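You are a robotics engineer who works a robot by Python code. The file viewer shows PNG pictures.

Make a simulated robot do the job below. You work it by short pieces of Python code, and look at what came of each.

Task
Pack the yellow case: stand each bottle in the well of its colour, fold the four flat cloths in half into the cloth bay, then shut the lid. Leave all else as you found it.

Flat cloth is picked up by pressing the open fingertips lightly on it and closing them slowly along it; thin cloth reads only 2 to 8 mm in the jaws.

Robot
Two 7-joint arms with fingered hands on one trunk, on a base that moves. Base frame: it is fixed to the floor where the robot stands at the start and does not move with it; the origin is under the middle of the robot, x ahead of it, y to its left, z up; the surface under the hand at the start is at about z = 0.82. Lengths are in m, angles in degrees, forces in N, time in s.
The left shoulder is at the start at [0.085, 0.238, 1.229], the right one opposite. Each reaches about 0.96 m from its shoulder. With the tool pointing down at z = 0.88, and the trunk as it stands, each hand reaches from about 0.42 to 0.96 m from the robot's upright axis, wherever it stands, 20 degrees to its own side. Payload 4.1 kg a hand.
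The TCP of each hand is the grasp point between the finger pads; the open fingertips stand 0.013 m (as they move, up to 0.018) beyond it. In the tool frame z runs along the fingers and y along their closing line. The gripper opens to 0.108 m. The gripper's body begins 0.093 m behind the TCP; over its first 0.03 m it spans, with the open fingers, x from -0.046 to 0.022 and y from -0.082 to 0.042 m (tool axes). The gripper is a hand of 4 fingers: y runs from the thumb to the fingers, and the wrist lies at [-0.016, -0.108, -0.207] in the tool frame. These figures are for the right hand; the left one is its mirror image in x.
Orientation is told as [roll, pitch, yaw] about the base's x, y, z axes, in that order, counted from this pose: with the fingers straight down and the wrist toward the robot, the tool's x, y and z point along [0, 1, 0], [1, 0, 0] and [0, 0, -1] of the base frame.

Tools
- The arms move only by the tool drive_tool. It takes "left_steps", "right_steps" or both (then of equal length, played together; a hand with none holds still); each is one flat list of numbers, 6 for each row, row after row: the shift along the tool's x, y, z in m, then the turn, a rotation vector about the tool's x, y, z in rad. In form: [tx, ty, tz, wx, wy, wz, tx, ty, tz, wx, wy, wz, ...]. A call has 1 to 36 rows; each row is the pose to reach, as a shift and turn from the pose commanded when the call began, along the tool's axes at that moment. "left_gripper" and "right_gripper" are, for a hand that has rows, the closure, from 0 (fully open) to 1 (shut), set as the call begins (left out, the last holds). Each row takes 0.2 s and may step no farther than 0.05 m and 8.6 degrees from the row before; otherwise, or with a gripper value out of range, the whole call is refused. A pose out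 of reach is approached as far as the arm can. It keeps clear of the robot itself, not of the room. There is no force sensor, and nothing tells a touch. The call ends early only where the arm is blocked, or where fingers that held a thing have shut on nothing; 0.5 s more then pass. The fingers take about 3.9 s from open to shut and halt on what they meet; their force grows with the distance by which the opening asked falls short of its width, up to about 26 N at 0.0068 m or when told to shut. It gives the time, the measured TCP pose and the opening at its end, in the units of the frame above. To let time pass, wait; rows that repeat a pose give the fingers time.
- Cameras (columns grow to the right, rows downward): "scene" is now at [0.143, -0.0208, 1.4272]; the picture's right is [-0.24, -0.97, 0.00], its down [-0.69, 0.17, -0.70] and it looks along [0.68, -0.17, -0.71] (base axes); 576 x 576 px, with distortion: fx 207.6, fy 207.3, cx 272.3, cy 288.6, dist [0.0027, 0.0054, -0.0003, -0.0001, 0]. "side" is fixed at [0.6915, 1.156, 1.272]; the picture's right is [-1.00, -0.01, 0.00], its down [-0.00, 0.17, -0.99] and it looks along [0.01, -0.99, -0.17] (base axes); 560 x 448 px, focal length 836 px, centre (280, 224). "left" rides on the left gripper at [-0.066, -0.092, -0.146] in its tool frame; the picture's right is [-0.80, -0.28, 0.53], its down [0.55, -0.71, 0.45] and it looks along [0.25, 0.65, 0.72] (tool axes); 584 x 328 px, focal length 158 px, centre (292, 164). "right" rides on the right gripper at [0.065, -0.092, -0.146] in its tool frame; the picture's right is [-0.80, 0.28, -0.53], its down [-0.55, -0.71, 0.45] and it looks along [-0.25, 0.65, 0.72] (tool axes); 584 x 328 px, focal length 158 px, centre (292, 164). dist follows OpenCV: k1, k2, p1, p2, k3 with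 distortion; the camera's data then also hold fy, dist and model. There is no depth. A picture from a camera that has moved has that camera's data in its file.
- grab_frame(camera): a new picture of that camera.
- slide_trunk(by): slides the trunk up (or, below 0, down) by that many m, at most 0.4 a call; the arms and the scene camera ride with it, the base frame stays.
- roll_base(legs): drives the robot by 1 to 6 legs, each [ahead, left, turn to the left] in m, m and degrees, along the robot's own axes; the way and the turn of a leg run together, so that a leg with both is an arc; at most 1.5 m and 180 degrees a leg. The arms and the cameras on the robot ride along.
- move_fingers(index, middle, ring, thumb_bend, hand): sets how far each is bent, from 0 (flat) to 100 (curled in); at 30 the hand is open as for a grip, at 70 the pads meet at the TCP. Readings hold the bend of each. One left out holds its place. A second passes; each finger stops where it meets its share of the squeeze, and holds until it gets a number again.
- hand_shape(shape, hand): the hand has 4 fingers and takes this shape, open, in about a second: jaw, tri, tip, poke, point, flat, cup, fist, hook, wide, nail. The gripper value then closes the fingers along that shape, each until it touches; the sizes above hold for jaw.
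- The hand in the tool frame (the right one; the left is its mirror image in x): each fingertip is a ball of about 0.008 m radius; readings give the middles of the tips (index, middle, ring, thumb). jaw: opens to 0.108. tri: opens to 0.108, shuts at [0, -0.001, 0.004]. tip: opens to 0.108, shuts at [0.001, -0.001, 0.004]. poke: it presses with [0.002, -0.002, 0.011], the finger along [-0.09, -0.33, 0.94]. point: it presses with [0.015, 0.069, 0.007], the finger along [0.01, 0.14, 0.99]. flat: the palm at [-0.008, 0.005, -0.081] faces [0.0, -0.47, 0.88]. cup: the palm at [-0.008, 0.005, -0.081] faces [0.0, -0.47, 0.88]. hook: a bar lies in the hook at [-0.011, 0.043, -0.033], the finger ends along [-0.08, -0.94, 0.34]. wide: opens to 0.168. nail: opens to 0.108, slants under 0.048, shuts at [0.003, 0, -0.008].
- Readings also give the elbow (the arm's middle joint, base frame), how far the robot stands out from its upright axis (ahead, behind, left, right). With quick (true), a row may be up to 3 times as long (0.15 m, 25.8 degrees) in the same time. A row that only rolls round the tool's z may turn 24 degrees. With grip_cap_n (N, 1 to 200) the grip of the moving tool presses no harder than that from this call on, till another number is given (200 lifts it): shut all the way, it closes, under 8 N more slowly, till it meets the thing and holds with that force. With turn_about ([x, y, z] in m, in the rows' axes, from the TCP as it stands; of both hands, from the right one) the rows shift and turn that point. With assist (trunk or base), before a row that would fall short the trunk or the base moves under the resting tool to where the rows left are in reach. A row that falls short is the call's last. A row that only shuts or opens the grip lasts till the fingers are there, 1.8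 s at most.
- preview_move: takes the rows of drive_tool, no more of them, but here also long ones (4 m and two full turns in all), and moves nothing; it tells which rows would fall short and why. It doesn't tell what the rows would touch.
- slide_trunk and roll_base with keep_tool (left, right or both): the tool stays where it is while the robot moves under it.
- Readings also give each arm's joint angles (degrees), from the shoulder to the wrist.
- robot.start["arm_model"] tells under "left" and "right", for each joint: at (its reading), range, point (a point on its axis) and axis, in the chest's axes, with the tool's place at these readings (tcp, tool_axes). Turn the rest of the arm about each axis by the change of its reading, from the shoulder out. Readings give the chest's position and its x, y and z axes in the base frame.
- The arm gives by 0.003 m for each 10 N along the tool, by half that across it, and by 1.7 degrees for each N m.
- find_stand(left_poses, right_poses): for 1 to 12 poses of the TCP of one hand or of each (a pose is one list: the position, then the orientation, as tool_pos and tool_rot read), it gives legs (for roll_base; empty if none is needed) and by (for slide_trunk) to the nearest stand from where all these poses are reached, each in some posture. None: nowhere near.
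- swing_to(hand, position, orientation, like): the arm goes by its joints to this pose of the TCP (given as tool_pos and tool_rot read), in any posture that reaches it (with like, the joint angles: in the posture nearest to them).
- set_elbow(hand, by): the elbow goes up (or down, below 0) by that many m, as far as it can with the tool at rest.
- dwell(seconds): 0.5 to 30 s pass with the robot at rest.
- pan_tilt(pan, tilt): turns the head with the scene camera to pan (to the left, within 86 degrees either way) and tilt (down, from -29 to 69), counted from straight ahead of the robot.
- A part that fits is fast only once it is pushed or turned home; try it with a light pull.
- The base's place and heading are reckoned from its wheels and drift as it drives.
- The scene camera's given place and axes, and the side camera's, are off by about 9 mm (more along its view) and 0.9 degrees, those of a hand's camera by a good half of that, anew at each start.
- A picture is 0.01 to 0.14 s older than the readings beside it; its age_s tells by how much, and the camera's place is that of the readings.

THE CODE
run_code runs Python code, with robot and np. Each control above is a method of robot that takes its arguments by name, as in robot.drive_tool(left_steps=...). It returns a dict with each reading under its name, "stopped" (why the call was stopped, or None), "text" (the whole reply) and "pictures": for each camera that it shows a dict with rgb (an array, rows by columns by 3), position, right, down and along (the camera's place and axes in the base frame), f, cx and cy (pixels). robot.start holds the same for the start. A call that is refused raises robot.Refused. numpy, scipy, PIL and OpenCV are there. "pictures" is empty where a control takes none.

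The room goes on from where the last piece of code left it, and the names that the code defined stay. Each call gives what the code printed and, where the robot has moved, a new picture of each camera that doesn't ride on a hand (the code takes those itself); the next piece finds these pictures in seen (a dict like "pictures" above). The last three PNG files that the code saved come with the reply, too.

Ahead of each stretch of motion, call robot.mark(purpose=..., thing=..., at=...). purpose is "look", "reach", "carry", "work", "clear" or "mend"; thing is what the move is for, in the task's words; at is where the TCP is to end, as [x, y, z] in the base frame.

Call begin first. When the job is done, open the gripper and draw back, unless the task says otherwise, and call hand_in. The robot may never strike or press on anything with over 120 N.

Request:
begin()

```text
The code runs in /workdir/runs/start0.
time_s: 0.0
left_tool_pos: [0.5647, 0.3424, 1.1317]
left_tool_rot: [0.0, 0.2, -0.1]
left_gripper_width: 0.1076
left_shape: jaw
left_bend: [30.0, 30.0, 30.0, 30.0]
left_fingertips: [[-0.0097, 0.0613, 0.0039], [0.0101, 0.0613, 0.0043], [0.0277, 0.0616, 0.0001], [0.0071, -0.0608, 0.002]]
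left_joint angles: [41.6, 77.9, -20.7, 133.4, 66.9, -88.6, 58.2]
left_elbow: [0.237, 0.589, 1.205]
right_tool_pos: [0.6429, -0.2402, 1.0732]
right_tool_rot: [-0.1, -0.1, 0.0]
right_gripper_width: 0.1079
right_shape: jaw
right_bend: [30.0, 30.0, 30.0, 30.0]
right_fingertips: [[0.0083, 0.0609, 0.0041], [-0.0101, 0.0621, 0.0048], [-0.028, 0.0619, -0.0003], [-0.0071, -0.0604, 0.002]]
right_joint angles: [58.6, 61.7, -34.8, 104.4, -121.3, 86.5, -134.6]
right_elbow: [0.346, -0.518, 1.1879]
trunk travel left (down, up): [-0.731, 0.209]
robot x, y, heading: [-0.0025, 0.0024, -0.0]
stands out: [0.72, 0.29, 0.67, 0.6]
chest position: [0.0047, 0.0004, 1.2238]
chest axes: [[1.0, 0.0, -0.0038], [0.0, 1.0, -0.0003], [0.0038, 0.0003, 1.0]]
head pan, tilt: [-13.7, 45.3]
at 0 s; pictures: scene, side
```

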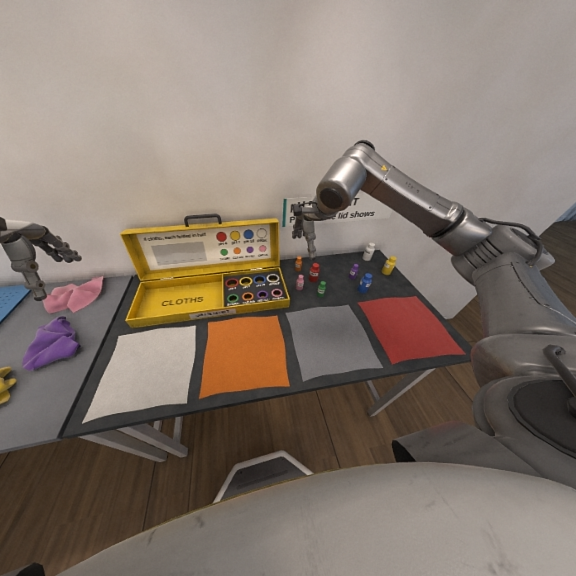

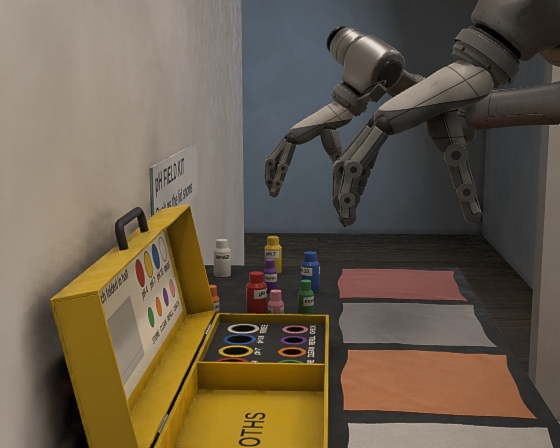

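```python
import numpy as np, cv2
from PIL import Image
print(robot.start.keys())
print(robot.start['arm_model'])
for k,v in robot.start['pictures'].items():
    print(k,{a:(b if a!='rgb' else b.shape) for a,b in v.items()})
def save(name,img,box=None,s=1):
    im=Image.fromarray(np.asarray(img).astype(np.uint8))
    if box: im=im.crop(box)
    im=im.resize((int(im.width*s),int(im.height*s)),Image.LANCZOS); im.save(name)
S0=robot.start['pictures']
save('a.png',S0['scene']['rgb'],(100,180,440,340),4)
L=robot.grab_frame(camera='left'); R=robot.grab_frame(camera='right')
print(L.keys(), L['text'])
save('l.png',L['pictures']['left']['rgb'],None,2)
save('r.png',R['pictures']['right']['rgb'],None,2)
```

```text
dict_keys(['stopped', 'text', 'time_s', 'left_tool_pos', 'left_tool_rot', 'left_gripper_width', 'left_shape', 'left_bend', 'left_fingertips', 'left_joint angles', 'left_elbow', 'right_tool_pos', 'right_tool_rot', 'right_gripper_width', 'right_shape', 'right_bend', 'right_fingertips', 'right_joint angles', 'right_elbow', 'trunk travel left (down, up)', 'robot x, y, heading', 'stands out', 'chest position', 'chest axes', 'head pan, tilt', 'pictures', 'arm_model'])
{'left': {'at': [41.62, 77.93, -20.66, 133.38, 66.9, -88.6, 58.22], 'range': [[-66.0, 170.0], [-23.0, 147.0], [-147.0, 147.0], [2.0, 144.0], [-164.0, 164.0], [-115.0, 115.0], [-172.0, 172.0]], 'point': [[0.0653, 0.1653, 0.0006], [0.0797, 0.2372, 0.0059], [0.1171, 0.3453, -0.0044], [0.2327, 0.5888, -0.0181], [0.3054, 0.5145, 0.0185], [0.4467, 0.3578, 0.1191], [0.48, 0.3578, 0.0754]], 'axis': [[0.0011, -0.9552, -0.2958], [0.7451, -0.1965, 0.6374], [-0.325, -0.9414, 0.0897], [0.2821, -0.1871, -0.941], [-0.4328, 0.8505, -0.2988], [-0.677, -0.5255, -0.5153], [-0.6057, 0.0, 0.7957]], 'slides': [False, False, False, False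, False, False, False], 'tcp': [0.5559, 0.3417, -0.0873], 'tool_axes': [[0.0011, 1.0, 0.0008], [1.0, -0.0011, 0.0049], [0.0049, 0.0008, -1.0]]}, 'right': {'at': [58.56, 61.68, -34.81, 104.42, -121.29, 86.52, -134.57], 'range': [[-66.0, 170.0], [-23.0, 147.0], [-147.0, 147.0], [2.0, 144.0], [-164.0, 164.0], [-115.0, 115.0], [-172.0, 172.0]], 'point': [[0.0653, -0.1661, 0.0005], [0.0838, -0.2366, 0.0105], [0.1538, -0.3261, -0.0063], [0.3413, -0.5181, -0.0344], [0.4285, -0.4626, 0.0038], [0.5246, -0.2571, 0.0604], [0.5581, -0.2571, 0.0167]], 'axis': [[-0.0011, -0.9554, 0.2952], [-0.5184, -0.2519, -0.8172], [0.6092, -0.7794, -0.1463], [-0.1967, -0.3272, 0.9243], [0.5923, 0.7116, 0.378], [-0.5656, 0.7013, -0.434], [0.6088, 0.0001, -0.7933]], 'slides': [False, False, False, False, False, False, False], 'tcp': [0.6347, -0.2409, -0.1456], 'tool_axes': [[-0.0006, 1.0, -0.0004], [1.0, 0.0006, 0.0088], [0.0088, -0.0003, -1.0]]}}
scene {'position': array([ 0.143 , -0.0208,  1.4272]), 'right': array([-0.2363, -0.9717,  0.0012]), 'down': array([-0.6929,  0.1676, -0.7013]), 'along': array([ 0.6812, -0.1666, -0.7128]), 'f': 207.6, 'cx': 272.3, 'cy': 288.6, 'fy': 207.3, 'dist': array([ 0.0027,  0.0054, -0.0003, -0.0001,  0.    ]), 'model': 'radial', 'age_s': 0.042, 'rgb': (576, 576, 3)}
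right {'position': array([ 0.5506, -0.1744,  1.2184]), 'right': array([ 0.282 , -0.7982,  0.5323]), 'down': array([-0.7061, -0.5483, -0.4482]), 'along': array([ 0.6496, -0.2494, -0.7183]), 'f': 158.0, 'cx': 292.0, 'cy': 164.0, 'age_s': 0.051, 'rgb': (328, 584, 3)}
left {'position': array([0.4732, 0.2767, 1.2785]), 'right': array([-0.287 , -0.7962, -0.5326]), 'down': array([-0.7058,  0.5517, -0.4445]), 'along': array([ 0.6478,  0.2483, -0.7202]), 'f': 158.0, 'cx': 292.0, 'cy': 164.0, 'age_s': 0.048, 'rgb': (328, 584, 3)}
side {'position': array([0.6915, 1.156 , 1.272 ]), 'right': array([-1.    , -0.0095,  0.    ]), 'down': array([-0.0016,  0.1692, -0.9856]), 'along': array([ 0.0094, -0.9855, -0.1692]), 'f': 836.0, 'cx': 280.0, 'cy': 224.0, 'age_s': 0.026, 'rgb': (448, 560, 3)}
dict_keys(['stopped', 'text', 'taken', 'pictures']) taken
at 0 s; pictures: a.png, l.png, r.png
```

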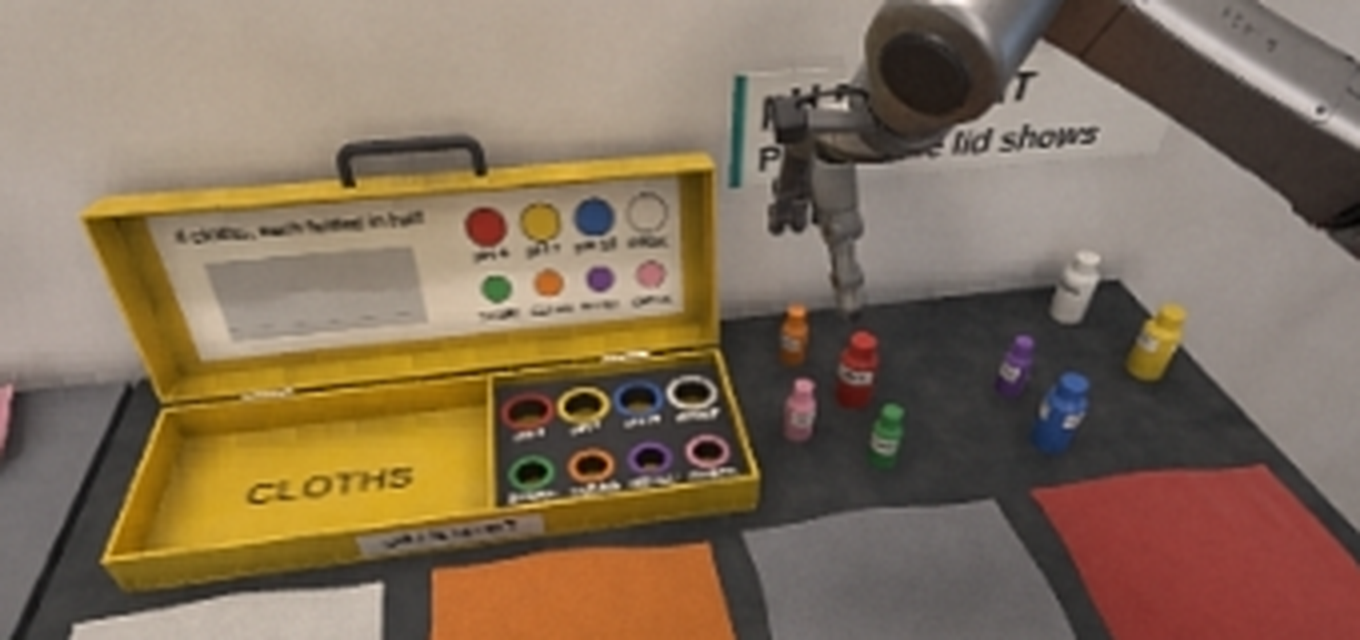

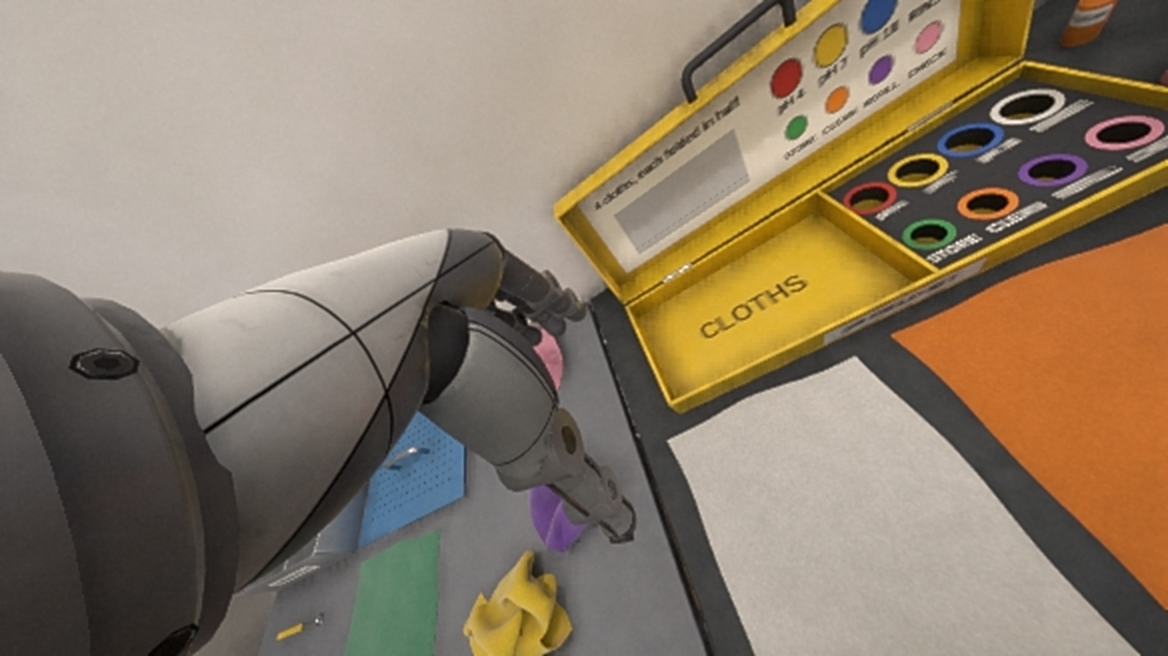

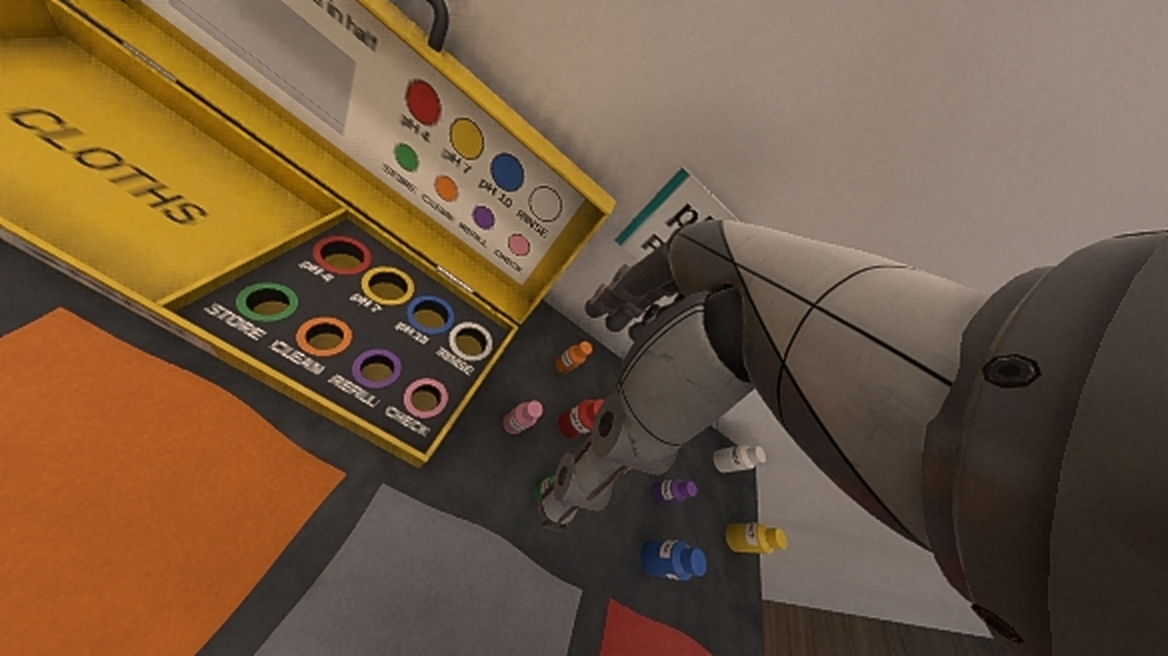

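```python
def grab(cam,n=4):
    ims=[];p=None
    for i in range(n):
        p=robot.grab_frame(camera=cam)['pictures'][cam]; ims.append(p['rgb'].astype(np.float32))
    p=dict(p); p['rgb']=np.mean(ims,0).round().astype(np.uint8); return p
P0={c:grab(c,6) for c in ['scene','side','left','right']}
from PIL import ImageDraw
def zoom(name,p,box,s,step=10,marks=None,gain=1.0):
    img=p['rgb'] if isinstance(p,dict) else p
    img=np.clip(img.astype(np.float32)*gain,0,255).astype(np.uint8)
    im=Image.fromarray(img).crop(box); im=im.resize((int(im.width*s),int(im.height*s)),Image.BICUBIC)
    d=ImageDraw.Draw(im)
    x0,y0,x1,y1=box
    # pixel centre u -> (u-x0+0.5)*s
    for u in range((x0//step+1)*step,x1,step):
        X=(u-x0+0.5)*s; d.line([X,0,X,6],fill=(0,255,255)); d.text((X+2,6),str(u),fill=(0,255,255))
    for v in range((y0//step+1)*step,y1,step):
        Y=(v-y0+0.5)*s; d.line([0,Y,6,Y],fill=(0,255,255)); d.text((8,Y-5),str(v),fill=(0,255,255))
    if marks is not None:
        for m in marks:
            X=(m[0]-x0+0.5)*s;Y=(m[1]-y0+0.5)*s
            d.line([X-5,Y,X+5,Y],fill=(0,255,0));d.line([X,Y-5,X,Y+5],fill=(0,255,0))
    im.save(name)
zoom('a.png',P0['scene'],(110,205,300,335),7)
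zoom('b.png',P0['scene'],(275,225,425,325),9)
zoom('c.png',P0['side'],(40,190,360,448),4,20)
for c in P0: print(c,{a:b for a,b in P0[c].items() if a!='rgb'})
```

```text
scene {'position': array([ 0.143 , -0.0208,  1.4272]), 'right': array([-0.2363, -0.9717,  0.0012]), 'down': array([-0.6929,  0.1676, -0.7013]), 'along': array([ 0.6812, -0.1666, -0.7128]), 'f': 207.6, 'cx': 272.3, 'cy': 288.6, 'fy': 207.3, 'dist': array([ 0.0027,  0.0054, -0.0003, -0.0001,  0.    ]), 'model': 'radial', 'age_s': 0.042}
side {'position': array([0.6915, 1.156 , 1.272 ]), 'right': array([-1.    , -0.0095,  0.    ]), 'down': array([-0.0016,  0.1692, -0.9856]), 'along': array([ 0.0094, -0.9855, -0.1692]), 'f': 836.0, 'cx': 280.0, 'cy': 224.0, 'age_s': 0.026}
left {'position': array([0.4732, 0.2767, 1.2785]), 'right': array([-0.287 , -0.7962, -0.5326]), 'down': array([-0.7058,  0.5517, -0.4445]), 'along': array([ 0.6478,  0.2483, -0.7202]), 'f': 158.0, 'cx': 292.0, 'cy': 164.0, 'age_s': 0.048}
right {'position': array([ 0.5506, -0.1744,  1.2184]), 'right': array([ 0.282 , -0.7982,  0.5323]), 'down': array([-0.7061, -0.5483, -0.4482]), 'along': array([ 0.6496, -0.2494, -0.7183]), 'f': 158.0, 'cx': 292.0, 'cy': 164.0, 'age_s': 0.051}
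at 0 s; pictures: a.png, b.png, c.png
```

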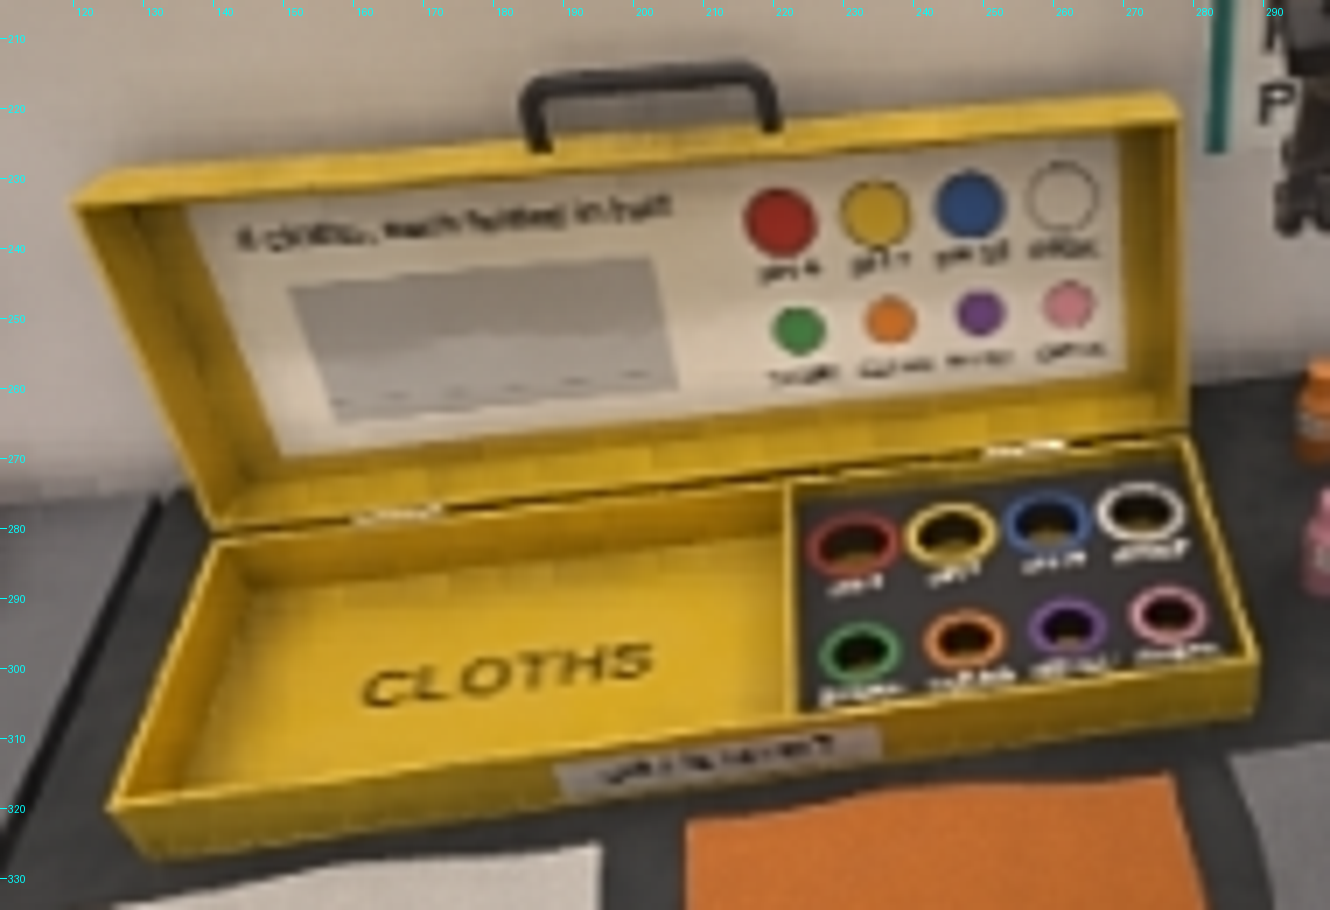

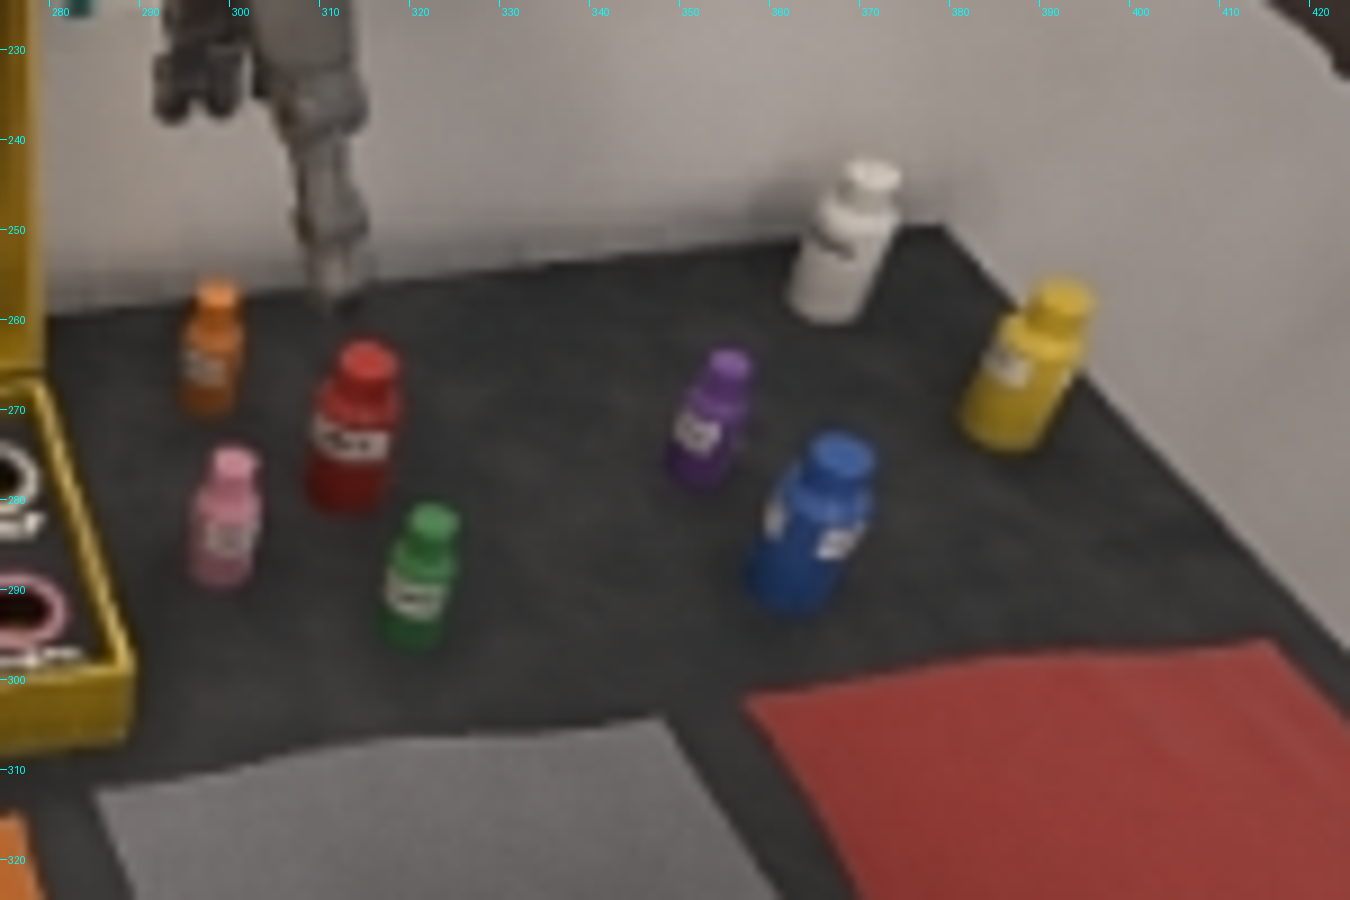

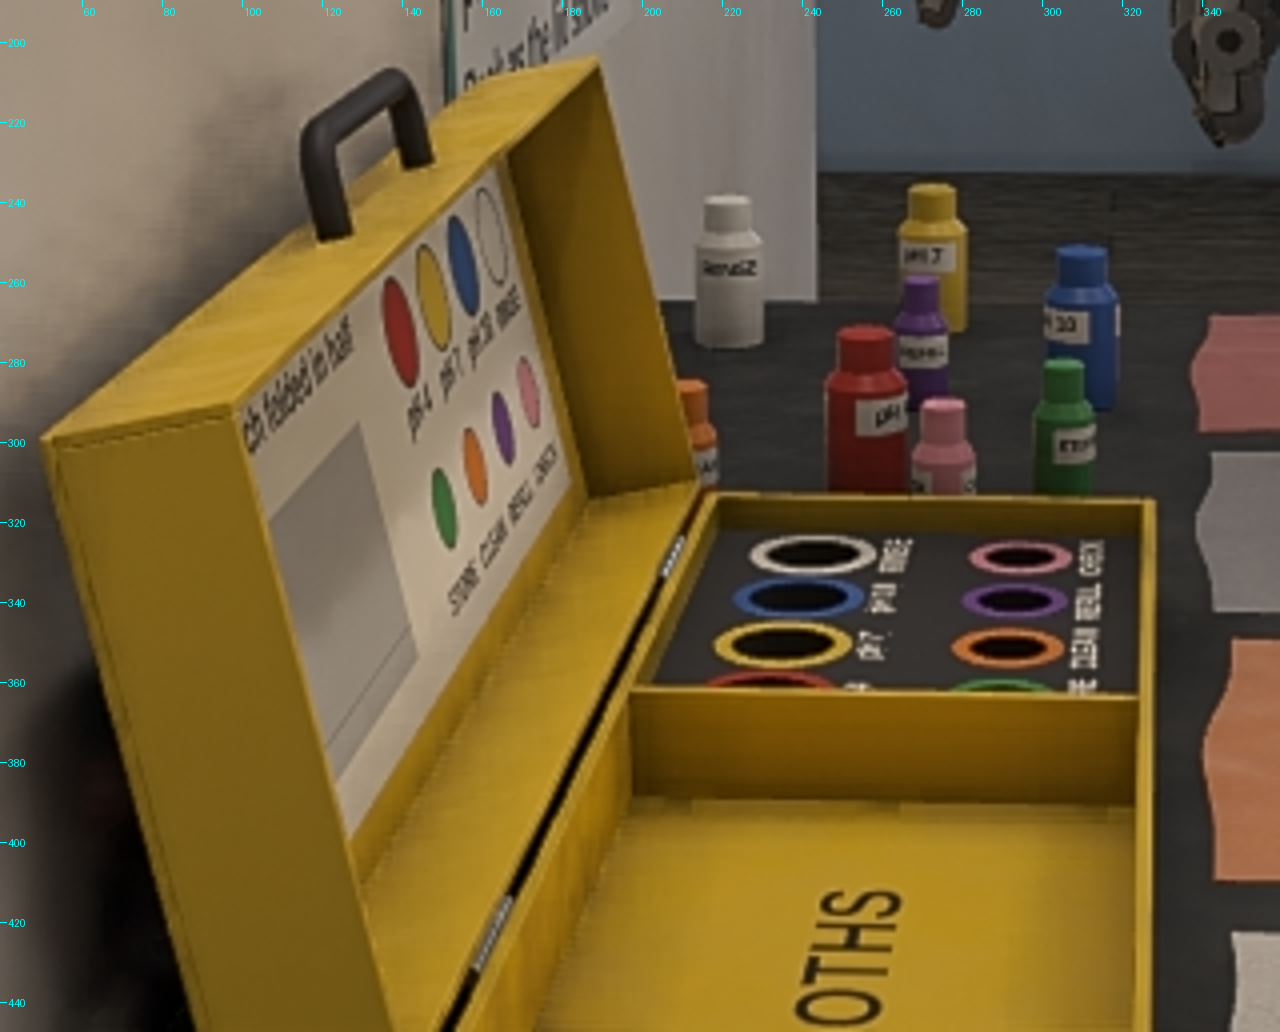

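```python
zoom('a.png',P0['right'],(60,70,320,250),5,10,gain=1.4)
zoom('b.png',P0['right'],(230,150,410,320),7,10,gain=1.4)
zoom('c.png',P0['left'],(320,0,584,230),5,10)
```

```text
at 0 s; pictures: a.png, b.png, c.png
```

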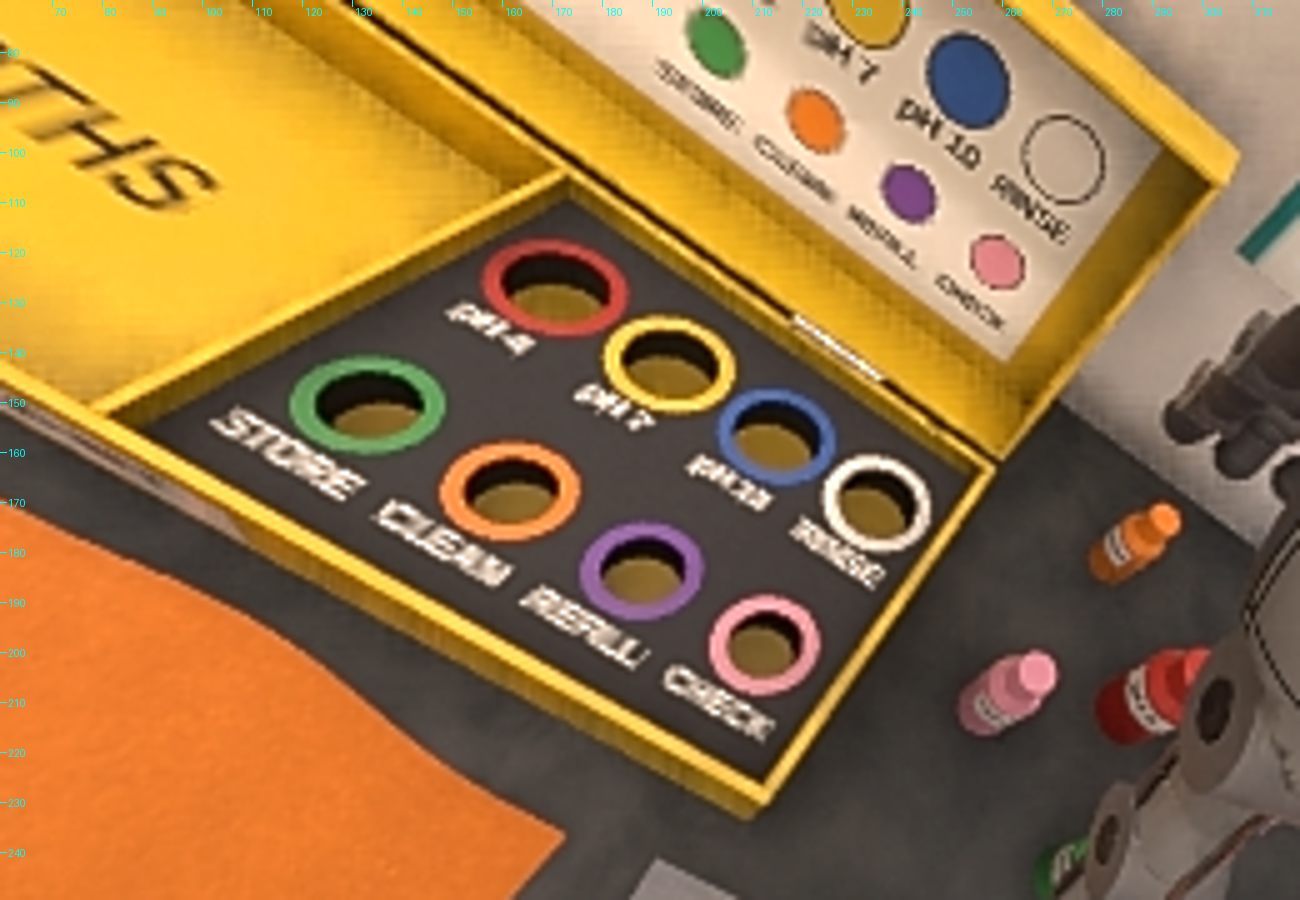

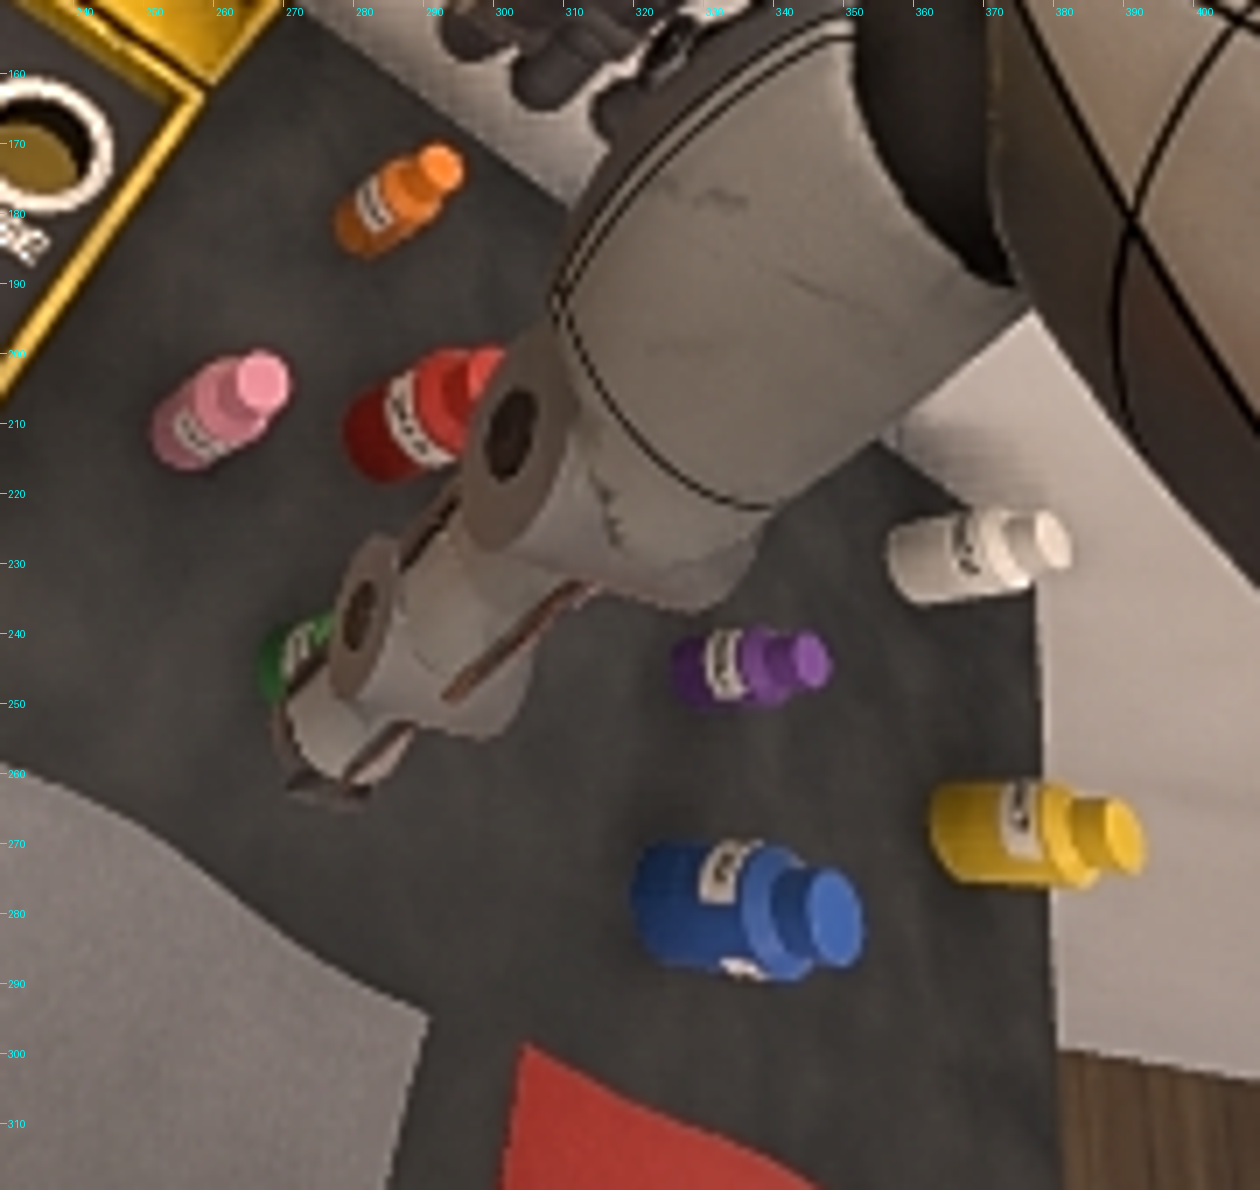

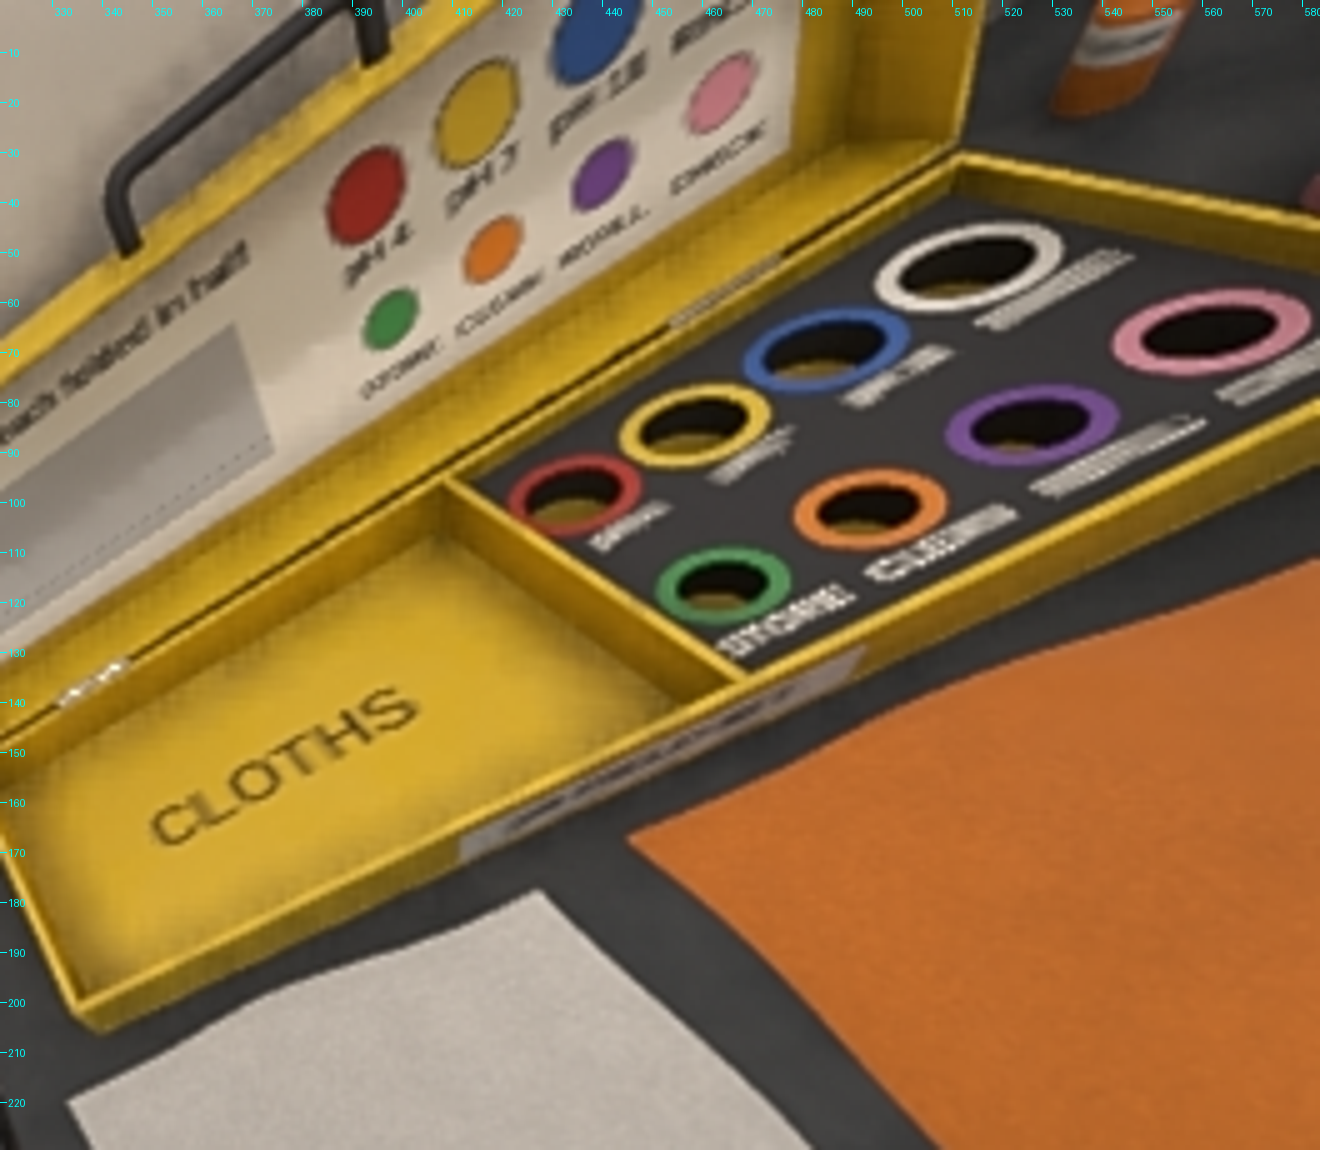

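```python
zoom('a.png',P0['scene'],(50,300,310,450),5,10)
zoom('b.png',P0['scene'],(270,280,490,420),6,10)
zoom('c.png',P0['side'],(310,230,560,448),5,10)
```

```text
at 0 s; pictures: a.png, b.png, c.png
```

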